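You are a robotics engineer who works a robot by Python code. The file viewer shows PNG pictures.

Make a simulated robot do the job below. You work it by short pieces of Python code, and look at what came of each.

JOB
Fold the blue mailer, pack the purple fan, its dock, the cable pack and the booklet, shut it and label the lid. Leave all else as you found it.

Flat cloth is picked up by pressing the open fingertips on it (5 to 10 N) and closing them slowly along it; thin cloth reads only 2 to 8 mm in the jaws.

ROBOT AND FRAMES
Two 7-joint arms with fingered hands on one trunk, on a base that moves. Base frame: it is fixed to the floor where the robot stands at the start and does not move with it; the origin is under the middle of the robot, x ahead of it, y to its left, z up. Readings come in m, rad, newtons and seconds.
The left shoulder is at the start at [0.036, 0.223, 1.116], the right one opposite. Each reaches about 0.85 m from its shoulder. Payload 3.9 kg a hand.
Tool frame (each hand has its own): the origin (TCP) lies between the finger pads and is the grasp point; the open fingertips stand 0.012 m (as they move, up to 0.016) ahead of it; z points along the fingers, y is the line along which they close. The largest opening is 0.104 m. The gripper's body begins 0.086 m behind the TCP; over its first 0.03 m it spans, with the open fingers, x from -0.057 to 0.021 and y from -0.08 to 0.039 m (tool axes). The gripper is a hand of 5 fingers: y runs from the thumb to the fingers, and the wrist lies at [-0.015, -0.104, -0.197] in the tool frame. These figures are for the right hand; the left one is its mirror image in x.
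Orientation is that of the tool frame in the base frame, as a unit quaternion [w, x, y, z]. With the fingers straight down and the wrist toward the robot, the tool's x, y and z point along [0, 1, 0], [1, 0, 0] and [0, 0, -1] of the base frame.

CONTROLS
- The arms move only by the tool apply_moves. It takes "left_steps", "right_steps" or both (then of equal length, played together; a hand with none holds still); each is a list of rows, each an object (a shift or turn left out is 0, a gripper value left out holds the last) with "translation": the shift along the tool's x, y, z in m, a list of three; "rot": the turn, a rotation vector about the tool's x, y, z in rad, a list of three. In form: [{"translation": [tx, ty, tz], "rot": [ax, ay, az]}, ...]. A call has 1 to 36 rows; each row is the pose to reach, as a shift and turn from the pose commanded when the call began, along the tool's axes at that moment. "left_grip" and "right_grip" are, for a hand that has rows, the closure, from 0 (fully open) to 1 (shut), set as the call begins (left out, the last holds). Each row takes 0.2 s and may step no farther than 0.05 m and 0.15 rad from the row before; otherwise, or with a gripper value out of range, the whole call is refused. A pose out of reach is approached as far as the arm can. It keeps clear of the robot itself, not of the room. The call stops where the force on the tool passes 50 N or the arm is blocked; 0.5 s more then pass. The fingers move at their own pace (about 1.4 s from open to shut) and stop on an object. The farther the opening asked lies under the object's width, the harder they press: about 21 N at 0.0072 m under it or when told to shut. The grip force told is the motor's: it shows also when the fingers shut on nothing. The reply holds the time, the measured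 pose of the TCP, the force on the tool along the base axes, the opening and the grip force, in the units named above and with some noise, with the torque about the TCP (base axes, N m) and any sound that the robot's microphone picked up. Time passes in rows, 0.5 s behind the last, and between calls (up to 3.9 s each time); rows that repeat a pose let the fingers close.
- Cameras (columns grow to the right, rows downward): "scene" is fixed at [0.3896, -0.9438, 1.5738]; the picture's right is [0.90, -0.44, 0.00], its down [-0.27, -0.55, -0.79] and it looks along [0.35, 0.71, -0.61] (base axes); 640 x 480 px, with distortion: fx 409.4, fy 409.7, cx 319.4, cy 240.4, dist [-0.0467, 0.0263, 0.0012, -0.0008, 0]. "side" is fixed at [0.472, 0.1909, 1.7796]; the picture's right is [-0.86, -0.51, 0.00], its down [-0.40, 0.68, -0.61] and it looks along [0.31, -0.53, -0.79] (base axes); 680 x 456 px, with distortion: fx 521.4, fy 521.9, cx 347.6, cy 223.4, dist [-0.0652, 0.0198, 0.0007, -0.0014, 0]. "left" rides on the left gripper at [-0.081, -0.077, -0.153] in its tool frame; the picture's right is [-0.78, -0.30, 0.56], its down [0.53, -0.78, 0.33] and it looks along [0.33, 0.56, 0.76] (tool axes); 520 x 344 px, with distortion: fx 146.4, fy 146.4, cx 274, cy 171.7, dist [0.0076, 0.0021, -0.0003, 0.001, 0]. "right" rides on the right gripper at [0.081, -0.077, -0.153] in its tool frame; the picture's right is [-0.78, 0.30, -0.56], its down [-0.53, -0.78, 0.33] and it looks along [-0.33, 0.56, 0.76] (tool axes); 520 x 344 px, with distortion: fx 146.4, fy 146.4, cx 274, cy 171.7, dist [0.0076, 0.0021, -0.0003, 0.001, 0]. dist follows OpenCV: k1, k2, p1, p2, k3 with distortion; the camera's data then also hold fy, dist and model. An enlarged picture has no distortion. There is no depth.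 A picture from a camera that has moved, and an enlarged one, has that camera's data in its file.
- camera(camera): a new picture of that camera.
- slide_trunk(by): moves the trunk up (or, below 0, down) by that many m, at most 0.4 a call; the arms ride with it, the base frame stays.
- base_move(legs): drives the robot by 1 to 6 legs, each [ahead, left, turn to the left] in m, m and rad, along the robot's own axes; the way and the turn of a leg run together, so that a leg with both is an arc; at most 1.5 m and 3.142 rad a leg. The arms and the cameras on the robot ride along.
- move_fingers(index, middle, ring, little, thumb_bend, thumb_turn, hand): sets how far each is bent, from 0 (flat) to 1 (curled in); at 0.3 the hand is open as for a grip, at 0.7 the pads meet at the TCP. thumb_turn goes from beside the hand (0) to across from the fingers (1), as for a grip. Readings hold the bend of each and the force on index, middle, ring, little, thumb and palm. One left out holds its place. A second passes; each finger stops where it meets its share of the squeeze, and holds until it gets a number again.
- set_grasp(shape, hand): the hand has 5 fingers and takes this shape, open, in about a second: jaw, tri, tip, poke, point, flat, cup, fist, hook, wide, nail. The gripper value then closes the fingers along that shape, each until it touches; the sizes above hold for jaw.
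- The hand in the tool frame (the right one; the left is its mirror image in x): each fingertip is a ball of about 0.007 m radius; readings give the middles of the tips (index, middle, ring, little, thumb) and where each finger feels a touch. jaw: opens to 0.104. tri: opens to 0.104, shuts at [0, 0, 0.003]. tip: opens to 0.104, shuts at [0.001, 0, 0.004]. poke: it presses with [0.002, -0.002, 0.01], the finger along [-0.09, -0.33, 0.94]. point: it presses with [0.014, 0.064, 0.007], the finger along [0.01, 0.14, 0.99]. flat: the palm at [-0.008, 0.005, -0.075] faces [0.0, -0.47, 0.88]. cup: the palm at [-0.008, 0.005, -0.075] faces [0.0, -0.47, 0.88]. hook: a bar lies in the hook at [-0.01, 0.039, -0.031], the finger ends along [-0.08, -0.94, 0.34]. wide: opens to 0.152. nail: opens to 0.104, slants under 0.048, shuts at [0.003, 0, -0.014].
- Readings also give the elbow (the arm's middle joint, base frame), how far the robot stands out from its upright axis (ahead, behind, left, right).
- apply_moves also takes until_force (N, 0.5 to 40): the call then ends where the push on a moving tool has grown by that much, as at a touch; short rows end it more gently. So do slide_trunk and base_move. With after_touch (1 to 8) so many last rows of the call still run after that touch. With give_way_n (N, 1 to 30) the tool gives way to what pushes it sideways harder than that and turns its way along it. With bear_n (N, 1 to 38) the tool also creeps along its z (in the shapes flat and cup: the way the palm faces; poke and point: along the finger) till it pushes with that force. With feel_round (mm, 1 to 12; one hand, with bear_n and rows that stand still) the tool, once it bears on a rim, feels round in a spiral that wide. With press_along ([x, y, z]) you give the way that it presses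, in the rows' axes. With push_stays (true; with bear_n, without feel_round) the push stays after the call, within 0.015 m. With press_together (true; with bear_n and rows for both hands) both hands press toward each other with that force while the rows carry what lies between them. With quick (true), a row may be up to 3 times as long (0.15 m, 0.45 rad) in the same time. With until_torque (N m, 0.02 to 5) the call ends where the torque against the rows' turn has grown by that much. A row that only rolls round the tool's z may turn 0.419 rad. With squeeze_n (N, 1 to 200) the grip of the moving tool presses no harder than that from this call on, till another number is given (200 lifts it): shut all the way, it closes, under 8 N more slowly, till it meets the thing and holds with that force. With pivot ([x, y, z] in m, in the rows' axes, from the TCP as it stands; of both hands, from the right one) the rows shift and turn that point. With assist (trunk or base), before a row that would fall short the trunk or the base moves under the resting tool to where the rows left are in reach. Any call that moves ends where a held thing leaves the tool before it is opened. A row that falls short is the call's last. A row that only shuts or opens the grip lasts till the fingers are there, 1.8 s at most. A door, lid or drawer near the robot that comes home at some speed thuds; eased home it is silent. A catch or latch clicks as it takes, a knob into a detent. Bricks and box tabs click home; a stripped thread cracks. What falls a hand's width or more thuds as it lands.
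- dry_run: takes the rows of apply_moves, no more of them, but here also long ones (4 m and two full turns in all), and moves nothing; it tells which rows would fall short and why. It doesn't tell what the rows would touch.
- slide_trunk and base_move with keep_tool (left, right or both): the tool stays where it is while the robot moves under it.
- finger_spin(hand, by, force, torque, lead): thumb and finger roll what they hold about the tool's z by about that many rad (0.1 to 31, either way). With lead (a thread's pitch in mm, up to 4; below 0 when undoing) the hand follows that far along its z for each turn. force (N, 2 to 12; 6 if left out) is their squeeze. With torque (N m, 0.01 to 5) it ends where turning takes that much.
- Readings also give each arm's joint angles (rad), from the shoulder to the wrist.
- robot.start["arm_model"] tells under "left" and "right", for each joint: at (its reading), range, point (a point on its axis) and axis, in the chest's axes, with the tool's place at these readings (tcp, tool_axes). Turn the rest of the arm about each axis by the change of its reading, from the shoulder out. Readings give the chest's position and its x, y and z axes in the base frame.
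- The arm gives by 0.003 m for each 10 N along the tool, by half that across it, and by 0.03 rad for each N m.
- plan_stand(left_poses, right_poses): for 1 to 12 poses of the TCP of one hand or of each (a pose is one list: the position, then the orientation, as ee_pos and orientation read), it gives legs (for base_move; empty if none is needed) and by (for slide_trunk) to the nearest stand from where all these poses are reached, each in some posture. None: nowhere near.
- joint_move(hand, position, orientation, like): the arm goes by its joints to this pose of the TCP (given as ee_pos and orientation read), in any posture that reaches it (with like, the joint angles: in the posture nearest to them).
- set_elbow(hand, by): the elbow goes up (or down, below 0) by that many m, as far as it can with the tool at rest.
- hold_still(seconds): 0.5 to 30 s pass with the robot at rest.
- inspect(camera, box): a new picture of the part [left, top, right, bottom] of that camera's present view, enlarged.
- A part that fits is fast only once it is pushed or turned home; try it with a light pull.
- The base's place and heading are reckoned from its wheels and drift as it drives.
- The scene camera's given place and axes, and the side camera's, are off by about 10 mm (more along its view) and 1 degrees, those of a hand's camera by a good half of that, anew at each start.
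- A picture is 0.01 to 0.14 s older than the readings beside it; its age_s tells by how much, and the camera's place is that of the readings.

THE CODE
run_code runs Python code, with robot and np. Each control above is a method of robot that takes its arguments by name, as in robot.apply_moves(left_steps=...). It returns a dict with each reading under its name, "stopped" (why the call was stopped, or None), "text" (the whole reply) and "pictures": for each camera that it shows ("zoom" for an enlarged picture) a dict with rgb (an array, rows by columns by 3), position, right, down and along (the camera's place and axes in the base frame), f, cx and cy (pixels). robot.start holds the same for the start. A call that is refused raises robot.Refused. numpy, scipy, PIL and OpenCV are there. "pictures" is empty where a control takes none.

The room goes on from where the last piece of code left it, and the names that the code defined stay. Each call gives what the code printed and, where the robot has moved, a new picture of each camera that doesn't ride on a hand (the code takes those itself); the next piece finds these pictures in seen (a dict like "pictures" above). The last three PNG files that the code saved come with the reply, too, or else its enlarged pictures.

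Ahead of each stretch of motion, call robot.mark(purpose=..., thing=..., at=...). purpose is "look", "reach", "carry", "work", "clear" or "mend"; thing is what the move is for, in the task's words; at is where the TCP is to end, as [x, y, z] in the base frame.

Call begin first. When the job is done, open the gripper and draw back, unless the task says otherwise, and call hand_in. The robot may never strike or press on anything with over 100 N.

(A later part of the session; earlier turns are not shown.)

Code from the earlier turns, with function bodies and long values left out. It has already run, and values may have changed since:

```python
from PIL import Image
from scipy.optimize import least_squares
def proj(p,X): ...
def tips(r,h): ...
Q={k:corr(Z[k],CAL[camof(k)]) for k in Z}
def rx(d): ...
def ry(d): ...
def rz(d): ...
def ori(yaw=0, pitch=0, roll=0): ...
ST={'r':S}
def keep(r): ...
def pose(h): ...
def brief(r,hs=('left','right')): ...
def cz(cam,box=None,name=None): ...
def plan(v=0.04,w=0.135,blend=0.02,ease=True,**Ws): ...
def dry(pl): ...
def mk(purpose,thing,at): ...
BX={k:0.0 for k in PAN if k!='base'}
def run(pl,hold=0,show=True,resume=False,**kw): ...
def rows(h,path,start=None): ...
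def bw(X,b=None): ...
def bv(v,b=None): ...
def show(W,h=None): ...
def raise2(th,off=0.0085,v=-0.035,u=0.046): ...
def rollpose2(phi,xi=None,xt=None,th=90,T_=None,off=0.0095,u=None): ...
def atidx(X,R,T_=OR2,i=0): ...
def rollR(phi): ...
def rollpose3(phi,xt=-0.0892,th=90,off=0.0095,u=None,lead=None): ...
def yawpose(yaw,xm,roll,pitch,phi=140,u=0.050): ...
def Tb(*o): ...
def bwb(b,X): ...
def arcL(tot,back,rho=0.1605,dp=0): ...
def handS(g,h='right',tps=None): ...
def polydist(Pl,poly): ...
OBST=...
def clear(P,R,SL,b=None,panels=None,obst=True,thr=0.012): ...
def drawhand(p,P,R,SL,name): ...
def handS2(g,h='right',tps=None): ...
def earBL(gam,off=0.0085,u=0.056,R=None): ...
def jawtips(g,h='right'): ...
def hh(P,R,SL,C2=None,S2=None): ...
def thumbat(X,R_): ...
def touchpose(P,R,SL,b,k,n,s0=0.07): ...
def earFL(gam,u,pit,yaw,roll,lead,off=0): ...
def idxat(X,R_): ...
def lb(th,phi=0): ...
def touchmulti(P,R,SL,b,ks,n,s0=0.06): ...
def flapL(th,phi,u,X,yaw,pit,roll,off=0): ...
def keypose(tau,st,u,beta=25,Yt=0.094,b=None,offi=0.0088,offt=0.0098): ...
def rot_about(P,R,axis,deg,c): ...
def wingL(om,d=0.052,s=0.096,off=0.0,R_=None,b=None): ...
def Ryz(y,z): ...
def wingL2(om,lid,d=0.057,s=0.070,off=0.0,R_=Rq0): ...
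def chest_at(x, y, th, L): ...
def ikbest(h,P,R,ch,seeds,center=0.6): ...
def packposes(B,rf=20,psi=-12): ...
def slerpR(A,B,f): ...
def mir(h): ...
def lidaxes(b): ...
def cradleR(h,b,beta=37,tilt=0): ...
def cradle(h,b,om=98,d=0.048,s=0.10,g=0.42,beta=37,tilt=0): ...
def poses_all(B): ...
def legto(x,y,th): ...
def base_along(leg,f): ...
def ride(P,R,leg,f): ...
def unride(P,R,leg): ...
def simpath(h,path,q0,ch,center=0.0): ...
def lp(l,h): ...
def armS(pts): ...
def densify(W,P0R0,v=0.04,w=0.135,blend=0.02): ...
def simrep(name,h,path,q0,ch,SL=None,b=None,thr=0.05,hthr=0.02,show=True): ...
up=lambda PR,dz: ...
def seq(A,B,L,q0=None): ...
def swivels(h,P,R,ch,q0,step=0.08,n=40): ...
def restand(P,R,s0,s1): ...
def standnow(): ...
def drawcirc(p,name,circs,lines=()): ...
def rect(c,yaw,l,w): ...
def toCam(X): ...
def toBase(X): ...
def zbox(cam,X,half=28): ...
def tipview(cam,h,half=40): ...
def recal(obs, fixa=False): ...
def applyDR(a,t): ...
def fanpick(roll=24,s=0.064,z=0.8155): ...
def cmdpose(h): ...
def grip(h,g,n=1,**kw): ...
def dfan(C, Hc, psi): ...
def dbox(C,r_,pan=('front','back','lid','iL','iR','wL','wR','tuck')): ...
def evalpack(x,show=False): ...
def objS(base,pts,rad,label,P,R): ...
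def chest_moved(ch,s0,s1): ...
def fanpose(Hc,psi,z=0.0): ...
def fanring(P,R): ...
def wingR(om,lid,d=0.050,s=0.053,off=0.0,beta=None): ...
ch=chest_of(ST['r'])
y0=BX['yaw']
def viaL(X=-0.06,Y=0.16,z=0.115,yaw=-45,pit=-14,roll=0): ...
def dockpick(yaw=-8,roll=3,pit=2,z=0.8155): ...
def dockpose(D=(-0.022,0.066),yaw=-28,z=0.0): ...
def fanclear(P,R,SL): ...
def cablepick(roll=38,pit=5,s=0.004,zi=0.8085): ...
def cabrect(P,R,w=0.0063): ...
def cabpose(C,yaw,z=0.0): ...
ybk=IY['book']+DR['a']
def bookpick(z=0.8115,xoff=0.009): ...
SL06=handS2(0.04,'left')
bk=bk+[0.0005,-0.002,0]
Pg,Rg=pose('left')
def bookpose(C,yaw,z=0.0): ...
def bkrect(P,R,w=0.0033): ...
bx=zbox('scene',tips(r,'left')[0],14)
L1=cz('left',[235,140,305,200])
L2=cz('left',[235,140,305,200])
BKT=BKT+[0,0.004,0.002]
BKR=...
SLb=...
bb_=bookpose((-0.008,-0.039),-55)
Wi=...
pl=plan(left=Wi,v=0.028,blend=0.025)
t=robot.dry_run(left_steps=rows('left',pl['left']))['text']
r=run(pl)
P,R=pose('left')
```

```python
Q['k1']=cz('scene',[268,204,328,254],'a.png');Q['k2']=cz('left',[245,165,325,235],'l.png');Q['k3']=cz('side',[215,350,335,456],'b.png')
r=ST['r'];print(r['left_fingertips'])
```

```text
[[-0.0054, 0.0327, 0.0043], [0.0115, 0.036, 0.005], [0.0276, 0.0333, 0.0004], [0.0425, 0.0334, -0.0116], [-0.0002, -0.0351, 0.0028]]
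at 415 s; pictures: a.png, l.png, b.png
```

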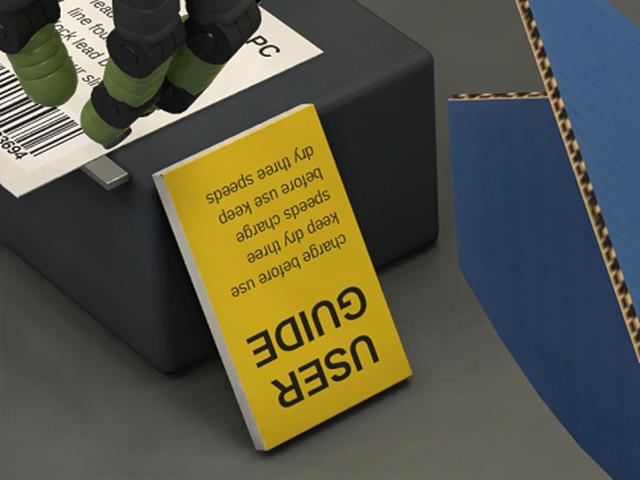

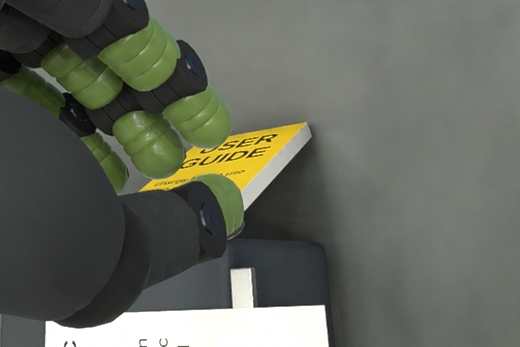

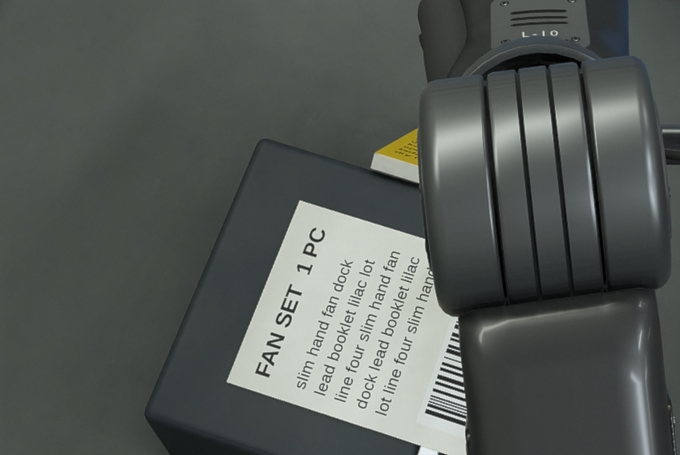

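```python
obs=[('k1',(-1,-1,1),164,175),('k1',(-1,1,1),314,104),('k1',(1,1,1),411,376),('k1',(1,-1,1),266,451),('k1',(-1,-1,-1),153,174),('k1',(1,-1,-1),255,447),('k2',(1,-1,1),307,122),('k2',(1,-1,-1),313,137),('k3',(-1,1,1),375,152),('k3',(-1,1,-1),371,167)]
def bkf(x): return x[:3]*1e-3,rz(x[3])@ry(x[4])@rx(x[5]),np.array([0.04465,0.028,x[6]*5e-4])
def f(x):
    c,R,hs=bkf(x);o=[]
    for k,s,u,v in obs:
        X=c+R@(hs*s);p=Q[k];o+=list((proj(p,X)[0]-[u,v])*((X-p['position'])@p['along'])/p['f']*1000)
    return np.r_[o,((c+R@(hs*[1,1,-1]))[2]-0.7995)*1000,((c+R@(hs*[1,-1,-1]))[2]-0.7995)*1000]
s=least_squares(f,[720,-50,840,-76,60,0,6.5]);print(s.x.round(1),s.fun.round(1));BC,BR_,BH=bkf(s.x)
print([(sg,(BC+BR_@(BH*sg)).round(4).tolist()) for sg in[(-1,-1,1),(-1,1,1),(-1,-1,-1),(-1,1,-1),(1,-1,-1),(1,1,-1)]])
LAB0=np.array([[0.7426,0.0661,0.876],[0.7609,-0.0078,0.876],[0.650,-0.035,0.876],[0.632,0.039,0.876]])
LAB=[toBase(a) for a in LAB0];DSP=[toBase([*a,0.873]) for a in((0.689,-0.044),(0.793,-0.019),(0.763,0.092),(0.659,0.070))];print(np.round(DSP,3))
for k,n in(('k1','a.png'),('k3','b.png')): drawcirc(Q[k],n,[],[LAB,DSP,[BC+BR_@(BH*sg) for sg in((-1,-1,1),(-1,1,1),(1,1,1),(1,-1,1))]])
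```

```text
[719.5 -58.2 841.4 -76.7  59.6  -3.2   7.2] [ 0.4  0.1  0.1  0.8  0.   0.5  0.3  0.3  0.1  0.6 -0.1  1.3 -0.4  0.9 -0.5  1.2  0.1 -0.2  0.1  0.7  0.8  2.4]
[((-1, -1, 1), [0.6883, -0.047, 0.8825]), ((-1, 1, 1), [0.7421, -0.0315, 0.881]), ((-1, -1, -1), [0.6865, -0.041, 0.8789]), ((-1, 1, -1), [0.7403, -0.0255, 0.8773]), ((1, -1, -1), [0.6968, -0.0849, 0.8019]), ((1, 1, -1), [0.7506, -0.0695, 0.8003])]
[[ 0.687 -0.037  0.873]
 [ 0.791 -0.009  0.873]
 [ 0.758  0.101  0.873]
 [ 0.655  0.077  0.873]]
at 415 s; pictures: a.png, b.png
```

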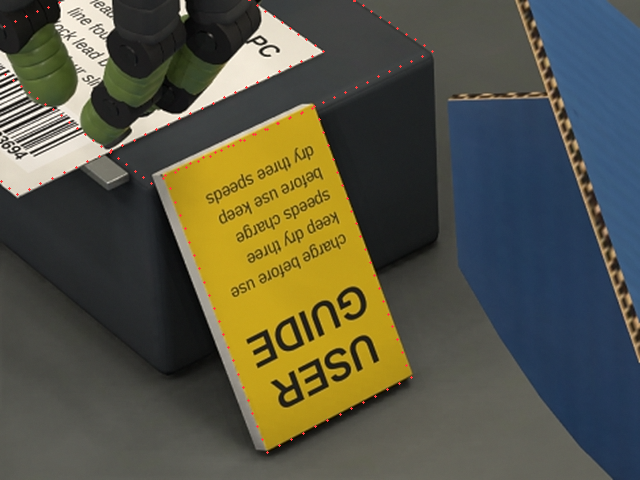

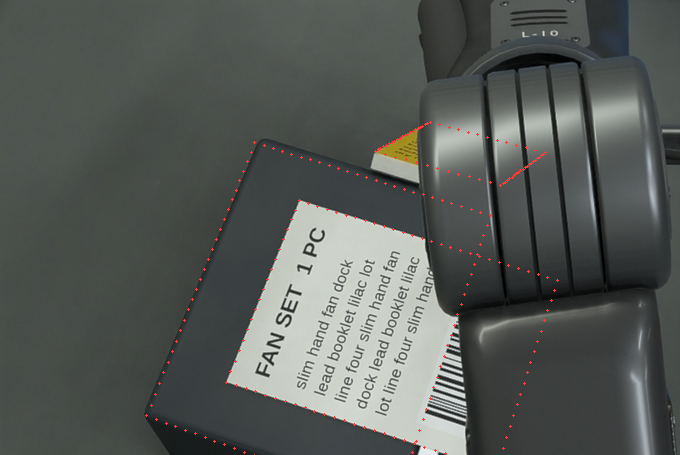

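```python
s=least_squares(lambda x:np.r_[f(x),x[5]*2],s.x);print(s.x.round(1),s.fun.round(1));BC,BR_,BH=bkf(s.x)
TG46=jawtips(0.44,'left');SL28=handS2(0.26,'left');SL44=handS2(0.44,'left')
def bookgrasp(phi,sl=0.0,dn=0.0):
    R=np.c_[-BR_[:,0],BR_[:,1],-BR_[:,2]]@ry(phi)
    if R[2,2]>-0.5: R=np.c_[-BR_[:,0],BR_[:,1],-BR_[:,2]]@ry(-phi)
    ref=(TG46[4]+(TG46[0]*0.6+TG46[1]*0.4))/2;ref[1]=0
    return BC+BR_@[sl,0,dn]-R@ref,R
q0=np.array(ST['r']['left_joint angles']);PL,RL=pose('left')
for phi in(20,27,34,42):
  for sl in(0.0,0.008):
    g=bookgrasp(phi,sl);print(phi,sl,g[0].round(3),g[1][:,2].round(2),((g[0]+TG46@g[1].T-BC)@BR_*1000).round(1).tolist())
    print('    ',clear(*g,SL28,BX,thr=0.025),clear(*g,handS2(0.6,'left'),None,thr=0.012))
    pre=(g[0]+BR_[:,2]*0.02+[0,0,0.03],g[1])
    simrep('','left',densify([pre,g],(PL,RL)),q0,ch,None,BX)
```

```text
[719.7 -58.1 841.2 -76.   58.8  -0.4   7.2] [-0.5  0.5  0.1  0.8  1.1  0.4  0.4  0.4 -0.6  1.   0.2  1.4 -0.4  1.4 -0.7  1.7  0.3 -0.5  0.1  0.3  1.6  1.8 -0.8]
20 0.0 [ 0.72  -0.061  0.844] [-0.16  0.61 -0.78] [[6.1, 36.1, 1.8], [-9.6, 36.1, -4.5], [-26.6, 37.1, -6.4], [-46.1, 36.3, 3.4], [0.2, -37.1, 0.7]]
     [('wL', 'wrist', 15), ('oL', 'cam', 17), ('sL', 'cam', 16), ('iL', 'cam', 16), ('disp', 'f2', 5), ('label', 'f3', 24)] [('disp', 'f2', 5)]
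   11 err 0.000 margin 0.00 j6 wd 0.28-0.41 q [ 1.2  0.8 -1.8  1.9  0.6 -2.   1.5] el [0.62 0.09 1.11] {'wL': ('wj', 22), 'tuck': ('wj', 37)}
20 0.008 [ 0.721 -0.065  0.837] [-0.16  0.61 -0.78] [[14.1, 36.1, 1.8], [-1.6, 36.1, -4.5], [-18.6, 37.1, -6.4], [-38.1, 36.3, 3.4], [8.2, -37.1, 0.7]]
     [('eFL', 'cam', 25), ('wL', 'wrist', 12), ('oL', 'cam', 13), ('sL', 'cam', 10), ('iL', 'cam', 10), ('disp', 'f3', 9), ('table', 'f0', 24)] [('disp', 'f3', 7)]
   11 err 0.000 margin 0.00 j6 wd 0.28-0.41 q [ 1.2  0.8 -1.7  1.8  0.6 -2.   1.5] el [0.62 0.08 1.11] {'wL': ('wj', 20), 'tuck': ('wj', 37)}
27 0.0 [ 0.72  -0.06   0.844] [-0.13  0.51 -0.85] [[5.9, 36.1, 2.6], [-9.0, 36.1, -5.7], [-25.6, 37.1, -9.6], [-46.2, 36.3, -2.2], [0.1, -37.1, 0.7]]
     [('disp', 'f3', 3), ('label', 'f3', 19)] [('disp', 'f3', 0)]
   11 err 0.000 margin 0.00 j6 wd 0.28-0.39 q [ 1.   0.9 -1.5  1.9  0.5 -2.   1.5] el [0.59 0.12 1.08] {'wL': ('wj', 33), 'tuck': ('wj', 49)}
27 0.008 [ 0.721 -0.064  0.837] [-0.13  0.51 -0.85] [[13.9, 36.1, 2.6], [-1.0, 36.1, -5.7], [-17.6, 37.1, -9.6], [-38.2, 36.3, -2.2], [8.1, -37.1, 0.7]]
     [('disp', 'f3', 3), ('label', 'f3', 23), ('table', 'f0', 24)] [('disp', 'f3', 2)]
   11 err 0.000 margin 0.00 j6 wd 0.29-0.40 q [ 1.   0.8 -1.5  1.9  0.5 -2.   1.4] el [0.59 0.11 1.07] {'wL': ('wj', 29), 'tuck': ('wj', 48)}
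34 0.0 [ 0.72  -0.06   0.844] [-0.11  0.41 -0.91] [[5.5, 36.1, 3.3], [-8.3, 36.1, -6.7], [-24.2, 37.1, -12.7], [-45.6, 36.3, -7.8], [-0.0, -37.1, 0.7]]
     [('disp', 'f3', -2), ('label', 'f3', 14)] [('disp', 'f3', -5)]
   10 err 0.000 margin 0.00 j6 wd 0.29-0.37 q [ 0.7  0.9 -1.1  2.   0.3 -1.9  1.3] el [0.55 0.14 1.03] {'wL': ('wj', 48)}
34 0.008 [ 0.721 -0.064  0.838] [-0.11  0.41 -0.91] [[13.5, 36.1, 3.3], [-0.3, 36.1, -6.7], [-16.2, 37.1, -12.7], [-37.6, 36.3, -7.8], [8.0, -37.1, 0.7]]
     [('disp', 'f3', -1), ('label', 'f3', 19), ('table', 'f0', 25)] [('disp', 'f3', -2)]
   10 err 0.000 margin 0.00 j6 wd 0.29-0.38 q [ 0.7  0.8 -1.   2.   0.3 -1.9  1.3] el [0.55 0.13 1.02] {'wL': ('wj', 44)}
42 0.0 [ 0.72  -0.06   0.845] [-0.07  0.28 -0.96] [[5.0, 36.1, 4.0], [-7.2, 36.1, -7.8], [-22.2, 37.1, -15.9], [-44.0, 36.3, -14.1], [-0.1, -37.1, 0.7]]
     [('disp', 'f3', -7), ('label', 'f3', 9)] [('disp', 'f3', -10), ('label', 'f3', 9)]
   10 err 0.000 margin 0.02 j6 wd 0.29-0.36 q [ 0.3  0.6 -0.4  2.1 -0.  -1.9  0.9] el [0.47 0.11 0.94] {}
42 0.008 [ 0.721 -0.064  0.838] [-0.07  0.28 -0.96] [[13.0, 36.1, 4.0], [0.8, 36.1, -7.8], [-14.2, 37.1, -15.9], [-36.0, 36.3, -14.1], [7.9, -37.1, 0.7]]
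     [('disp', 'f3', -6), ('label', 'f3', 15)] [('disp', 'f3', -7)]
   10 err 0.000 margin 0.03 j6 wd 0.29-0.36 q [ 0.3  0.6 -0.4  2.  -0.1 -1.9  0.9] el [0.46 0.1  0.94] {}
at 415 s; pictures: none, as the robot has not moved
```

```python
g=bookgrasp(23,0.006)
print([(q.round(2).tolist(),e.round(2).tolist()) for q,e in swivels('left',*g,ch,[1.5,0.9,-2.1,1.9,0.8,-1.8,1.6])[::3]])
TR44=jawtips(0.44,'right');SR28=handS2(0.26,'right')
def bookgraspR(phi,sl=0.0,dn=0.0):
    R=bookgrasp(phi)[1];ref=(TR44[4]+(TR44[0]*0.55+TR44[1]*0.45))/2;ref[1]=0
    return BC+BR_@[sl,0,dn]-R@ref,R
qr=np.array(ST['r']['right_joint angles'])
for phi in(10,17,24):
  for sl in(-0.006,):
    g=bookgraspR(phi,sl);print(phi,sl,g[0].round(3),((g[0]+TR44@g[1].T-BC)@BR_*1000).round(1).tolist(),clear(*g,SR28,BX,thr=0.03))
    W=[(bw([-0.07,-0.18,0.17]),rz(5)@Ryz([1,0,0],[0,1,-0.6])),(bw([-0.075,0.05,0.16]),slerpR(Ryz([1,0,0],[0,1,-0.7]),g[1],0.5)),(bw([-0.07,0.2,0.135]),g[1]),(g[0]-g[1][:,2]*0.045,g[1]),g]
    q=simrep('toBook','right',densify(W,pose('right')),qr,ch,SR28,BX,thr=0.05,hthr=0.025)
    BT=(BC-g[0])@g[1];BRr=g[1].T@BR_
    for yw in(0,20,40,60):
        R=rz(y0+yw-90)@BRr.T;P=bw([-0.005,-0.045,0.041])-R@BT
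        W=[(g[0]+[0,-0.015,0.06],g[1]),(bw([-0.07,0.2,0.135]),g[1]),(P+bv([-0.02,0.03,0.08]),R),(P,R)]
        simrep('in %d'%yw,'right',densify(W,g),q,ch,None,BX,thr=0.04);print('      ',clear(P,R,SR28,BX,thr=0.02,obst=False))
```

```text
[([1.14, 0.81, -1.63, 1.88, 0.57, -1.96, 1.49], [0.61, 0.1, 1.09]), ([1.26, 0.8, -1.78, 1.88, 0.66, -1.91, 1.57], [0.62, 0.09, 1.12]), ([1.38, 0.77, -1.94, 1.88, 0.74, -1.85, 1.65], [0.63, 0.08, 1.14]), ([1.5, 0.73, -2.1, 1.88, 0.83, -1.78, 1.72], [0.64, 0.07, 1.17]), ([1.61, 0.67, -2.25, 1.88, 0.91, -1.69, 1.8], [0.64, 0.05, 1.19]), ([1.71, 0.6, -2.4, 1.88, 0.99, -1.6, 1.86], [0.65, 0.03, 1.22])]
10 -0.006 [ 0.719 -0.057  0.849] [[-12.7, 36.1, -1.6], [4.2, 36.1, 0.8], [19.8, 37.1, 7.7], [31.8, 36.3, 25.9], [-6.9, -37.1, 0.5]] [('wL', 'wrist', -7), ('oL', 'wrist', 27), ('sL', 'wrist', 27), ('iL', 'wrist', 29), ('disp', 'f0', 17), ('table', 'f2', 22)]
  toBook 17 err 0.000 margin 0.06 j2 wd 0.33-0.58 q [ 0.7 -0.3 -1.   0.9  1.  -0.7  0.4] el [ 0.41 -0.41  0.98] {'wL': ('palm', -20), 'tuck': ('wj', 36), 'lid': ('wj', 39), 'front': ('fore', 48), 'eFL': ('wj', 41), 'oL': ('wj', 38), 'sL': ('wj', 37), 'iL': ('wj', 37), 'disp': ('f0', 17), 'table': ('f2', 22)}
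  in 0 14 err 0.000 margin 0.11 j2 wd 0.40-0.56 q [ 0.9  0.2 -1.3  1.8  0.3 -1.7  1.1] el [ 0.39 -0.59  1.  ] {'wL': ('wj', 29), 'tuck': ('wj', 28)}
       [('front', 'thumb', 18)]
  in 20 14 err 0.000 margin 0.11 j2 wd 0.39-0.56 q [ 0.9  0.3 -1.3  1.9  0.3 -1.5  0.8] el [ 0.37 -0.62  1.  ] {'wL': ('wj', 28), 'tuck': ('wj', 27)}
       [('front', 'thumb', 17), ('back', 'f3', 19), ('lid', 'f3', 17)]
  in 40 14 err 0.000 margin 0.11 j2 wd 0.38-0.56 q [ 0.9  0.4 -1.3  1.9  0.5 -1.2  0.5] el [ 0.35 -0.64  1.01] {'wL': ('wj', 28), 'tuck': ('wj', 27)}
       [('back', 'f3', 18), ('lid', 'f3', 16)]
  in 60 15 err 0.000 margin 0.10 j2 wd 0.39-0.57 q [ 0.9  0.5 -1.2  1.8  0.8 -1.1  0. ] el [ 0.34 -0.66  1.01] {'wL': ('wj', 28), 'tuck': ('wj', 27)}
       []
17 -0.006 [ 0.719 -0.057  0.85 ] [[-12.4, 36.1, -2.4], [4.0, 36.1, 2.1], [18.7, 37.1, 10.7], [28.4, 36.3, 30.4], [-7.0, -37.1, 0.4]] [('wL', 'wrist', -1), ('disp', 'f0', 16), ('table', 'f2', 24)]
  toBook 17 err 0.000 margin 0.05 j2 wd 0.33-0.58 q [ 0.8 -0.4 -1.1  1.   0.8 -0.7  0.5] el [ 0.41 -0.4   0.99] {'wL': ('palm', -23), 'tuck': ('wj', 30), 'lid': ('wj', 46), 'disp': ('f0', 16), 'table': ('f2', 24)}
  in 0 14 err 0.000 margin 0.05 j6 wd 0.41-0.56 q [ 0.9  0.2 -1.4  1.7  0.2 -1.8  1.1] el [ 0.4  -0.57  1.01] {'wL': ('wj', 30), 'tuck': ('wj', 24)}
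       [('front', 'thumb', 18)]
  in 20 14 err 0.000 margin 0.09 j2 wd 0.39-0.56 q [ 0.9  0.3 -1.4  1.8  0.3 -1.5  0.9] el [ 0.38 -0.61  1.01] {'wL': ('wj', 29), 'tuck': ('wj', 23)}
       [('front', 'thumb', 15), ('lid', 'f3', 19)]
  in 40 14 err 0.000 margin 0.09 j2 wd 0.37-0.56 q [ 0.9  0.4 -1.3  1.9  0.4 -1.3  0.5] el [ 0.36 -0.64  1.01] {'wL': ('wj', 29), 'tuck': ('wj', 23)}
       [('front', 'thumb', 17), ('lid', 'f3', 20)]
  in 60 15 err 0.000 margin 0.09 j2 wd 0.37-0.56 q [ 0.9  0.5 -1.3  1.9  0.6 -1.1  0.1] el [ 0.34 -0.66  1.02] {'wL': ('wj', 29), 'tuck': ('wj', 23)}
       []
24 -0.006 [ 0.719 -0.057  0.85 ] [[-12.1, 36.1, -3.1], [3.7, 36.1, 3.3], [17.2, 37.1, 13.7], [24.4, 36.3, 34.3], [-7.0, -37.1, 0.2]] [('wL', 'palm', 7), ('disp', 'f0', 16), ('table', 'f2', 27)]
  toBook 17 err 0.000 margin 0.03 j2 wd 0.33-0.58 q [ 0.8 -0.4 -1.1  1.   0.7 -0.8  0.6] el [ 0.42 -0.4   1.  ] {'wL': ('palm', -17), 'tuck': ('wj', 29), 'disp': ('f0', 16)}
  in 0 14 err 0.000 margin 0.00 j6 wd 0.42-0.56 q [ 1.   0.1 -1.5  1.7  0.3 -1.8  1.1] el [ 0.42 -0.56  1.03] {'wL': ('wj', 36), 'tuck': ('wj', 29)}
       [('front', 'thumb', 18)]
  in 20 14 err 0.000 margin 0.06 j2 wd 0.40-0.56 q [ 1.   0.2 -1.5  1.8  0.2 -1.6  0.9] el [ 0.4  -0.6   1.02] {'wL': ('wj', 34), 'tuck': ('wj', 28)}
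       [('front', 'thumb', 13)]
  in 40 14 err 0.000 margin 0.06 j2 wd 0.37-0.56 q [ 1.   0.4 -1.4  1.9  0.3 -1.4  0.6] el [ 0.37 -0.63  1.02] {'wL': ('wj', 35), 'tuck': ('wj', 28)}
       [('front', 'thumb', 13)]
  in 60 15 err 0.000 margin 0.06 j2 wd 0.36-0.56 q [ 0.9  0.5 -1.4  1.9  0.5 -1.1  0.2] el [ 0.34 -0.66  1.02] {'wL': ('wj', 34), 'tuck': ('wj', 27)}
       [('front', 'thumb', 17)]
at 415 s; pictures: none, as the robot has not moved
```

```python
g=bookgrasp(23,0.006);OBST['booklet']=None;del OBST['booklet']
def bkclear(P,R,SL,c=None,Rb=None):
    c=BC if c is None else c;Rb=BR_ if Rb is None else Rb
    q=np.abs((P+SL[0][:,:3]@R.T-c)@Rb)-BH;d=np.linalg.norm(np.maximum(q,0),axis=1)+np.minimum(q.max(1),0)-SL[0][:,3];return str(SL[1][d.argmin()]),int(round(d.min()*1000))
pre=(g[0]+BR_[:,2]*0.010+[0,0,0.032],g[1]);PL,RL=pose('left')
Wg=[(np.array([0.70,-0.062,0.925]),slerpR(RL,g[1],0.75)),pre]
pl=plan(left=Wg,v=0.03,blend=0.015);path=pl['left']+densify([g],pre,v=0.005)
q=simrep('toBook','left',path,q0,ch,SL28,BX,thr=0.05,hthr=0.025)
print([bkclear(P,R,SL28) for P,R in path[-10:]]);print([clear(P,R,SL28,BX,thr=0.02) for P,R in path[-9:]])
dry({'left':path})
BKT=(BC-g[0])@g[1];BKR=g[1].T@BR_
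def bookpose(C,yaw,z=0.0,tilt=0):
    R=rz(y0+yaw)@rx(tilt)@rz(-90)@BKR.T;return (bw([C[0],C[1],0.0373+0.0036+z])-R@BKT,R)
SLb=objS(SL44,[BC+BR_@[a,b,0] for a in np.linspace(-0.041,0.041,7) for b in np.linspace(-0.024,0.024,4)],0.004,'book',*g)
for yw in(10,0,-15,-30,-45):
    b_=bookpose((-0.004,-0.046),yw,0.005);print(yw,clear(*b_,SL28,BX,thr=0.03,obst=False),clear(*b_,SLb,BX,thr=0.02,obst=False,panels=['iR','front']))
    W=[(g[0]+BR_[:,2]*0.008+[0,0,0.03],g[1]),(np.array([0.70,-0.075,0.925]),ori(0,0,15)),(bw([-0.075,0.2,0.14]),ori(y0-20,0,-10)),(bw([-0.075,0.1,0.135]),b_[1]),(b_[0]+bv([-0.015,0.01,0.07]),b_[1]),b_]
    simrep('in','left',densify(W,g,v=0.02),q,ch,SLb,BX,thr=0.04,hthr=0.015)
```

```text
toBook 20 err 0.000 margin 0.00 j6 wd 0.28-0.40 q [ 1.2  0.8 -1.7  1.9  0.6 -1.9  1.5] el [0.61 0.1  1.1 ] {'wL': ('wrist', 13), 'tuck': ('wj', 39), 'disp': ('f3', 6), 'sL': ('cam', 19), 'iL': ('cam', 19), 'oL': ('cam', 20), 'label': ('f3', 25)}
[('f1', 19), ('f2', 17), ('f2', 15), ('f2', 13), ('f2', 12), ('f1', 11), ('f1', 10), ('f1', 10), ('f3', 10), ('f3', 10)]
[[('wL', 'wrist', 14)], [('wL', 'wrist', 13), ('disp', 'f2', 19)], [('wL', 'wrist', 13), ('disp', 'f2', 16)], [('wL', 'wrist', 13), ('disp', 'f2', 13)], [('wL', 'wrist', 14), ('disp', 'f2', 12)], [('wL', 'wrist', 15), ('disp', 'f2', 11)], [('wL', 'wrist', 16), ('disp', 'f2', 9)], [('wL', 'wrist', 17), ('disp', 'f2', 8)], [('wL', 'wrist', 18), ('sL', 'cam', 19), ('iL', 'cam', 19), ('disp', 'f3', 6)]]
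20 rows: every row is in reach
left fingertips at the last pose, as now bent (base frame): [[0.729, -0.065, 0.832], [0.726, -0.051, 0.842], [0.724, -0.041, 0.855], [0.722, -0.035, 0.874], [0.71, -0.065, 0.837]]
10 [('base', 'f2', 30), ('front', 'thumb', 20), ('back', 'f0', 21), ('lid', 'f0', 22)] []
  in 26 err 0.000 margin 0.00 j4 wd 0.23-0.40 q [ 1.1  0.5 -1.6  2.   0.3 -1.4  2. ] el [ 0.62 -0.    1.05] {'wL': ('wj', 30), 'disp': ('f2', 11)}
0 [('base', 'f2', 30), ('front', 'thumb', 20), ('back', 'f1', 20), ('lid', 'f1', 21)] []
  in 26 err 0.000 margin 0.04 j4 wd 0.24-0.40 q [ 1.1  0.5 -1.6  2.   0.4 -1.2  1.8] el [0.62 0.01 1.06] {'wL': ('wj', 30), 'disp': ('f2', 11)}
-15 [('base', 'f2', 30), ('front', 'thumb', 22), ('back', 'f3', 13), ('lid', 'f3', 14)] []
  in 26 err 0.000 margin 0.04 j6 wd 0.26-0.40 q [ 1.1  0.6 -1.6  1.9  0.5 -0.9  1.5] el [0.62 0.03 1.07] {'wL': ('wj', 30), 'disp': ('f2', 11)}
-30 [('base', 'f2', 30), ('front', 'thumb', 25), ('back', 'f3', 5), ('lid', 'f3', 4)] []
  in 26 err 0.000 margin 0.04 j6 wd 0.26-0.42 q [ 1.1  0.6 -1.6  1.8  0.8 -0.7  1.1] el [0.62 0.04 1.08] {'wL': ('wj', 30), 'disp': ('f2', 11), 'tuck': ('wj', 31), 'lid': ('f3', 6), 'back': ('f3', 8)}
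-45 [('base', 'f2', 30), ('back', 'f3', 0), ('eBR', 'f0', 28), ('lid', 'palm', -4), ('tuck', 'wrist', 19), ('sR', 'f0', 27), ('iR', 'f0', 24)] []
  in 26 err 0.000 margin 0.04 j6 wd 0.26-0.44 q [ 1.2  0.6 -1.6  1.7  1.2 -0.6  0.6] el [0.63 0.03 1.09] {'wL': ('palm', 13), 'disp': ('f2', 11), 'tuck': ('wj', -2), 'lid': ('palm', -4), 'back': ('f3', 3)}
at 415 s; pictures: scene, side
```

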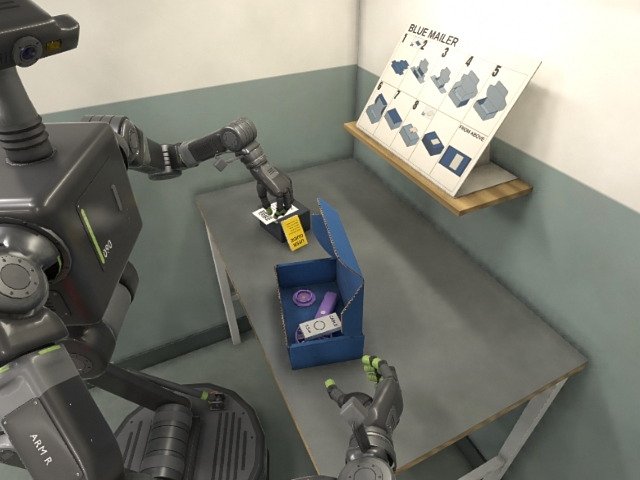

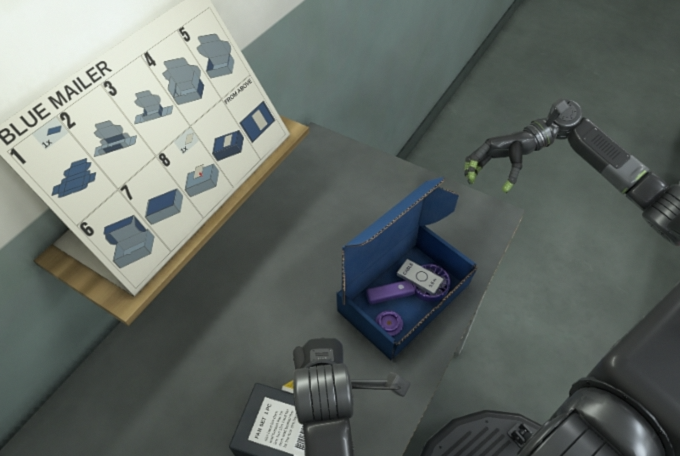

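```python
mk('mend','booklet',g[0])
r=run(pl,left_grip=0.26,squeeze_n=12);print(r['left_elbow'],r['left_fingertips'])
bkq=[BC+BR_@(BH*sg) for sg in((-1,-1,1),(-1,1,1),(1,1,1),(1,-1,1))];bkq2=[BC+BR_@(BH*sg) for sg in((-1,-1,-1),(-1,-1,1),(1,-1,1),(1,-1,-1))]
Q['l']=cz('left',[200,110,400,280]);drawcirc(Q['l'],'l.png',[],[bkq,bkq2])
Q['t1'],im=tipview('scene','left',40);im.save('a.png');Q['t2'],im=tipview('side','left',70);im.save('b.png')
```

```text
t 418.7 stopped: None
  left pos [0.7247, -0.0737, 0.8772] F [-0.5, -0.1, -0.6] T [0.02, 0.03, 0.0] w 0.0785 g 0.0 ff [0.0, 0.0, 0.1, 0.1, 0.0, 0.0] q [1.25, 0.81, -1.66, 1.93, 0.66, -2.01, 1.5]
  right pos [0.6052, -0.6064, 0.9617] F [0.1, 0.3, -0.9] T [0.0, -0.03, -0.03] w 0.0606 g 0.0 ff [0.1, 0.1, 0.0, 0.0, 0.0, 0.1] q [0.58, 0.68, -0.28, 1.29, 1.92, -1.4, -0.02]
   left joints allow a turn about the tool's z of [4.189, -1.571]
  err left [ 1.5 -1.8  1.1] mm [ 0.  -0.2  0.1] deg
[0.6191, 0.0939, 1.1221] [[-0.0066, 0.0449, 0.0039], [0.0114, 0.046, 0.0046], [0.0271, 0.0454, -0.0004], [0.0418, 0.0436, -0.0124], [-0.0004, -0.0462, 0.0029]]
scene left [[373.0, 271.0], [355.0, 239.0], [340.0, 208.0], [330.0, 173.0], [212.0, 333.0]] mm/px 0.48
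side left [[326.0, 206.0], [313.0, 222.0], [304.0, 229.0], [300.0, 226.0], [473.0, 256.0]] mm/px 0.58
at 419 s; pictures: scene, side, l.png, a.png, b.png
```

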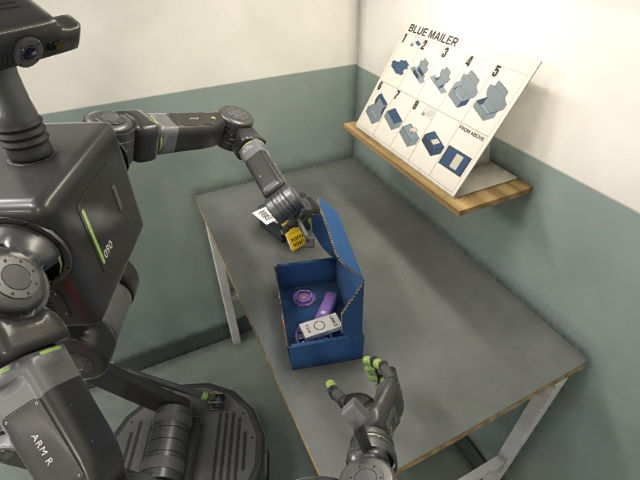

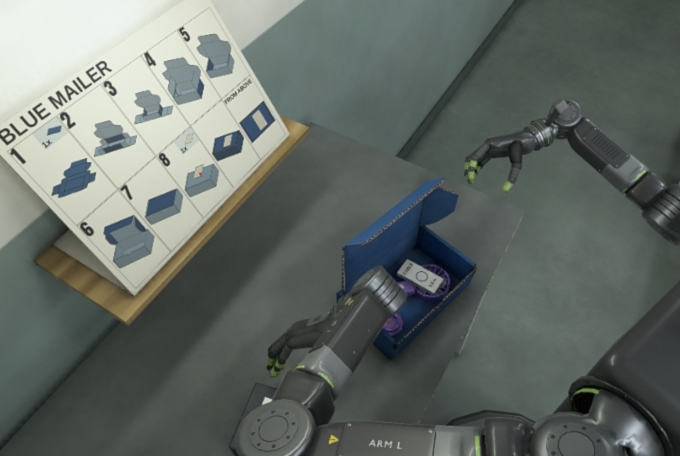

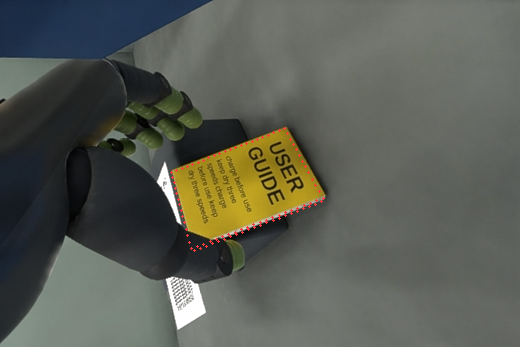

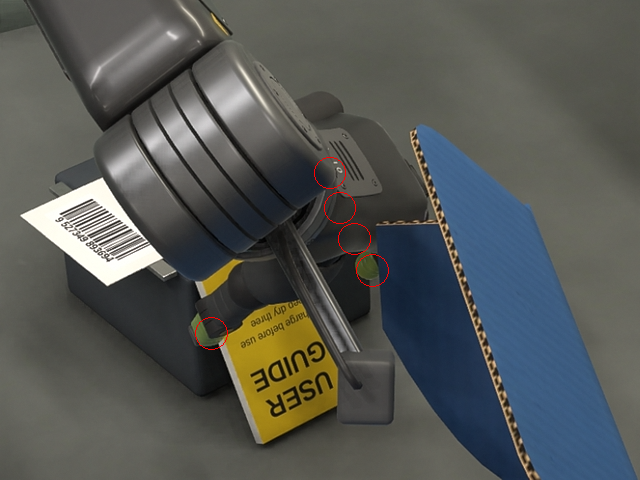

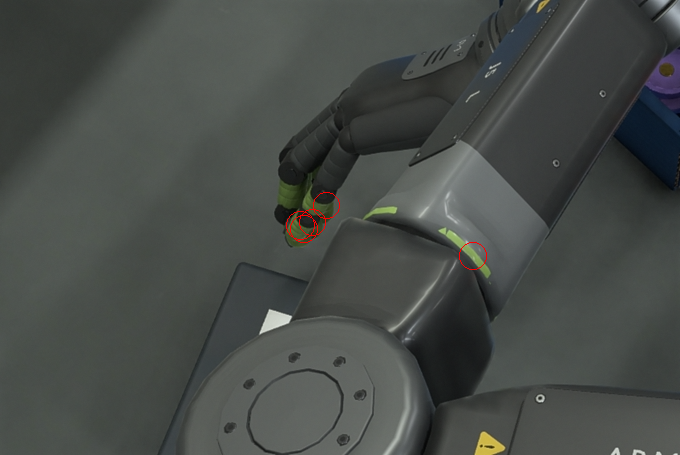

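```python
g=bookgrasp(23,0.006,0.0006)
r=run(plan(left=[g],v=0.008),until_force=3);print(((tips(r,'left')-BC)@BR_*1000).round(1))
Q['l']=cz('left',[200,110,400,280]);drawcirc(Q['l'],'l.png',[],[bkq,bkq2])
Q['t1'],im=tipview('scene','left',30);im.save('a.png')
```

```text
STOP stopped in row 7 (left hand): the force on the tool changed by as much as was asked; the commanded pose now lies on the row's line, as far along as the tool got
t 421.2 stopped: stopped in row 7 (left hand): the force on the tool changed by as much as was asked; the commanded pose now lies on the row's line, as far along as the tool got
  left pos [0.7205, -0.0666, 0.8414] F [0.0, -1.2, 1.2] T [0.07, -0.01, -0.06] w 0.0785 g 0.1 ff [0.1, 0.1, 0.1, 1.7, 0.0, 0.1] q [1.24, 0.8, -1.76, 1.89, 0.63, -1.92, 1.57]
  right pos [0.6052, -0.6065, 0.9617] F [-0.3, 0.5, -0.6] T [-0.02, -0.01, 0.02] w 0.0606 g 0.1 ff [0.0, 0.0, 0.0, 0.0, 0.0, 0.1] q [0.58, 0.68, -0.28, 1.29, 1.92, -1.4, -0.02]
   left_touch [None, None, None, [0.0458, 0.0466, -0.0099], None]
   left joints allow a turn about the tool's z of [4.189, -1.571]
   stopped in row 7 (left hand) the force on the tool changed by as much as was asked; the commanded pose now lies on the row's line, as far along as the tool got
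  err left [-0.7 -2.5  2.2] mm [-0.1 -0.2 -0. ] deg
[[ 11.7  43.6   6.4]
 [ -4.6  44.7  -1.3]
 [-21.   44.1  -2.9]
 [-39.7  44.7   4.1]
 [  5.8 -47.5   4.7]]
scene left [[390.0, 279.0], [366.0, 238.0], [348.0, 197.0], [341.0, 148.0], [179.0, 364.0]] mm/px 0.37
at 421 s; pictures: scene, side, l.png, a.png
```

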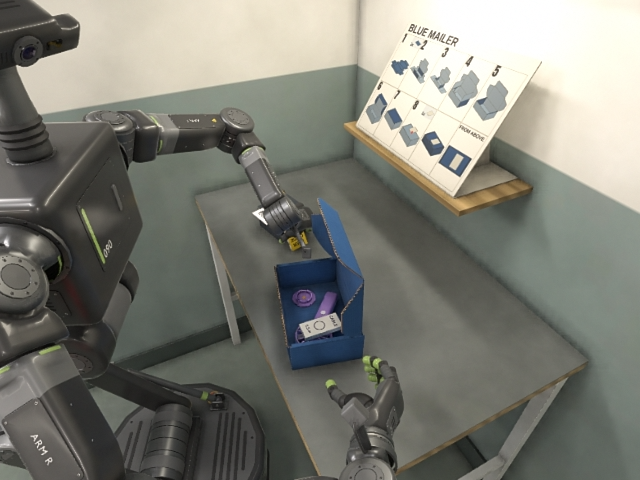

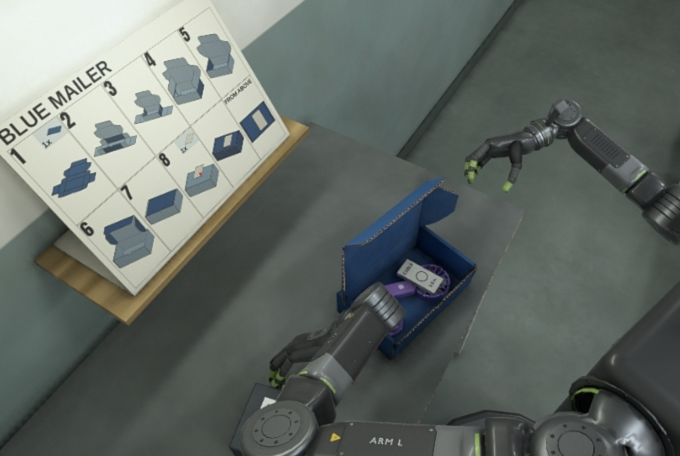

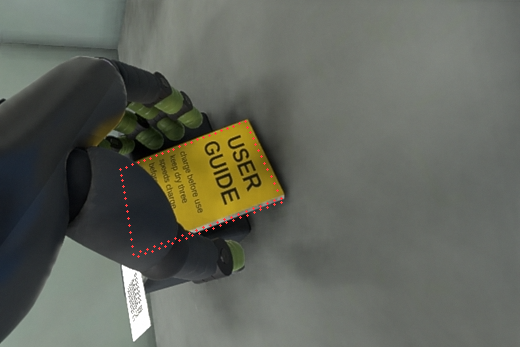

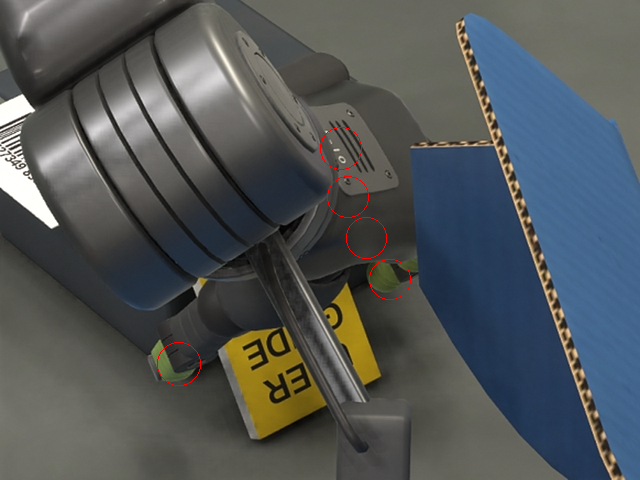

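```python
g=bookgrasp(20.5,0.015,0.0002);PL,RL=pose('left')
print(clear(*g,SL28,BX,thr=0.025),((g[0]+jawtips(0.26,'left')@g[1].T-BC)@BR_*1000).round(1))
r=run(plan(left=[(g[0]+BR_[:,2]*0.004,g[1]),g],v=0.005,blend=0.002),until_force=3,hold=1);print(((tips(r,'left')-BC)@BR_*1000).round(1))
Q['l']=cz('left',[200,110,400,280]);drawcirc(Q['l'],'l.png',[],[bkq,bkq2])
Q['t1'],im=tipview('scene','left',30);im.save('a.png')
```

```text
[('eFL', 'cam', 23), ('wL', 'wrist', 10), ('oL', 'cam', 11), ('sL', 'cam', 7), ('iL', 'cam', 7), ('disp', 'f3', 12), ('table', 'f0', 18)] [[ 21.   45.5   2.4]
 [  5.4  45.5  -4.3]
 [-11.7  46.5  -6.4]
 [-31.8  44.8   4.5]
 [ 15.  -46.5   1.2]]
t 423.1 stopped: None
  left pos [0.7225, -0.0676, 0.8306] F [0.2, 0.3, 0.3] T [-0.02, 0.02, -0.02] w 0.0785 g 0.0 ff [0.0, 0.0, 0.0, 0.0, 0.1, 0.0] q [1.22, 0.76, -1.77, 1.83, 0.64, -1.94, 1.54]
  right pos [0.6053, -0.6064, 0.9617] F [-0.6, -0.9, 0.5] T [-0.01, 0.0, -0.01] w 0.0606 g 0.1 ff [0.0, 0.0, 0.1, 0.1, 0.0, 0.1] q [0.58, 0.68, -0.28, 1.29, 1.92, -1.4, -0.02]
   left joints allow a turn about the tool's z of [4.014, -1.571]
  err left [ 0.3  0.8 -0.6] mm [ 0.2  0.5 -0.1] deg
[[ 22.1  45.3   1.4]
 [  5.4  46.5  -5.5]
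 [-11.   46.   -6.2]
 [-29.4  46.9   1.8]
 [ 15.2 -45.8   0.5]]
scene left [[388.0, 280.0], [366.0, 237.0], [349.0, 197.0], [344.0, 149.0], [179.0, 362.0]] mm/px 0.37
at 423 s; pictures: scene, side, l.png, a.png
```

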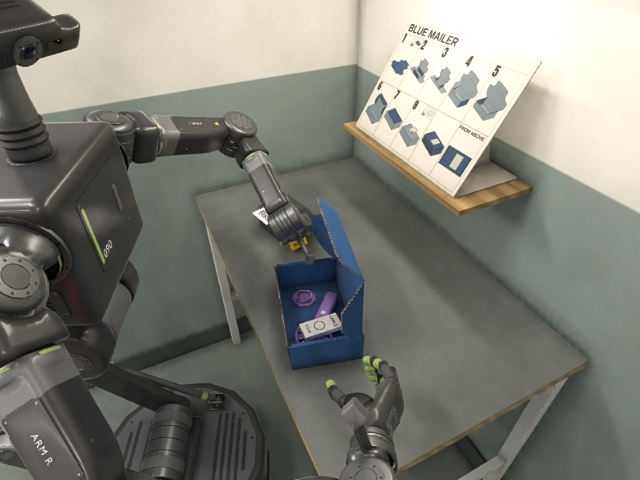

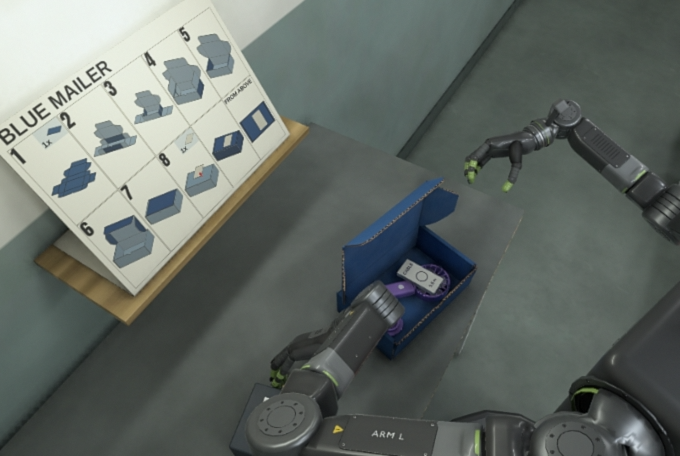

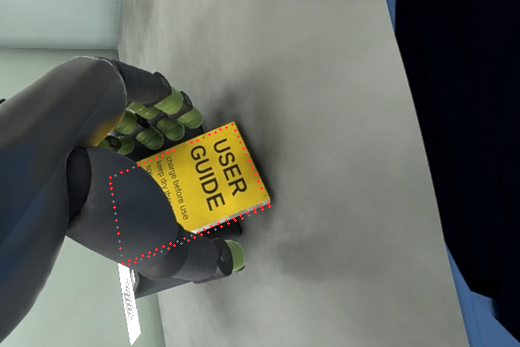

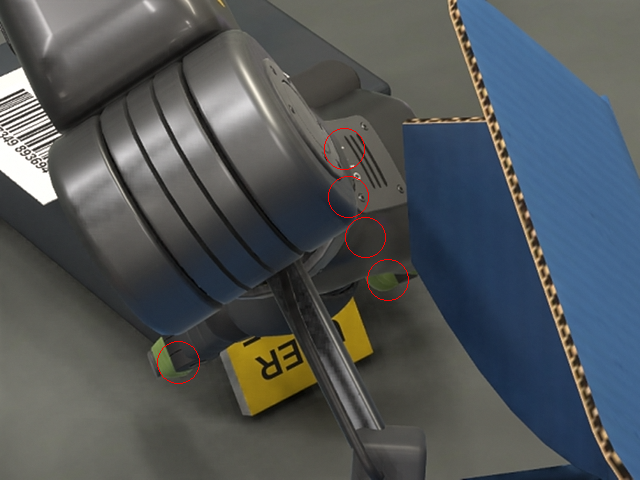

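```python
r=grip('left',1.0,n=7,squeeze_n=10);print(((tips(r,'left')-BC)@BR_*1000).round(1),r['left_fingertips'])
Q['l']=cz('left',[220,130,370,270]);drawcirc(Q['l'],'l.png',[],[bkq,bkq2])
Q['t1'],im=tipview('scene','left',30);im.save('a.png')
```

```text
t 425.7 stopped: None
  left pos [0.7218, -0.0694, 0.8315] F [0.4, -0.2, 0.2] T [0.0, 0.01, 0.05] w 0.0474 g 9.8 ff [6.5, 2.6, 0.6, 0.4, 9.5, 0.0] q [1.22, 0.75, -1.76, 1.83, 0.64, -1.94, 1.54]
   left_mean force [0.03, -0.14, 0.18]
   left_touch [[-0.0056, 0.0262, 0.0037], [0.0088, 0.0259, -0.0012], [0.0263, 0.0253, -0.0099], [0.0418, 0.0244, -0.0174], [-0.0001, -0.0294, 0.0028]]
   right_mean force [-0.09, -0.03, 0.02]
   left joints allow a turn about the tool's z of [4.014, -1.571]
[[ 21.1  29.8   2.8]
 [  5.1  26.9  -3.2]
 [-10.7  23.3  -5.5]
 [-29.7  29.2   1. ]
 [ 15.4 -35.7   2.5]] [[-0.0055, 0.0305, 0.004], [0.0115, 0.0275, 0.0041], [0.0271, 0.0238, 0.0008], [0.0427, 0.0295, -0.0119], [-0.0005, -0.035, 0.0028]]
scene left [[380.0, 278.0], [350.0, 241.0], [325.0, 205.0], [329.0, 151.0], [229.0, 335.0]] mm/px 0.37
at 426 s; pictures: scene, side, l.png, a.png
```

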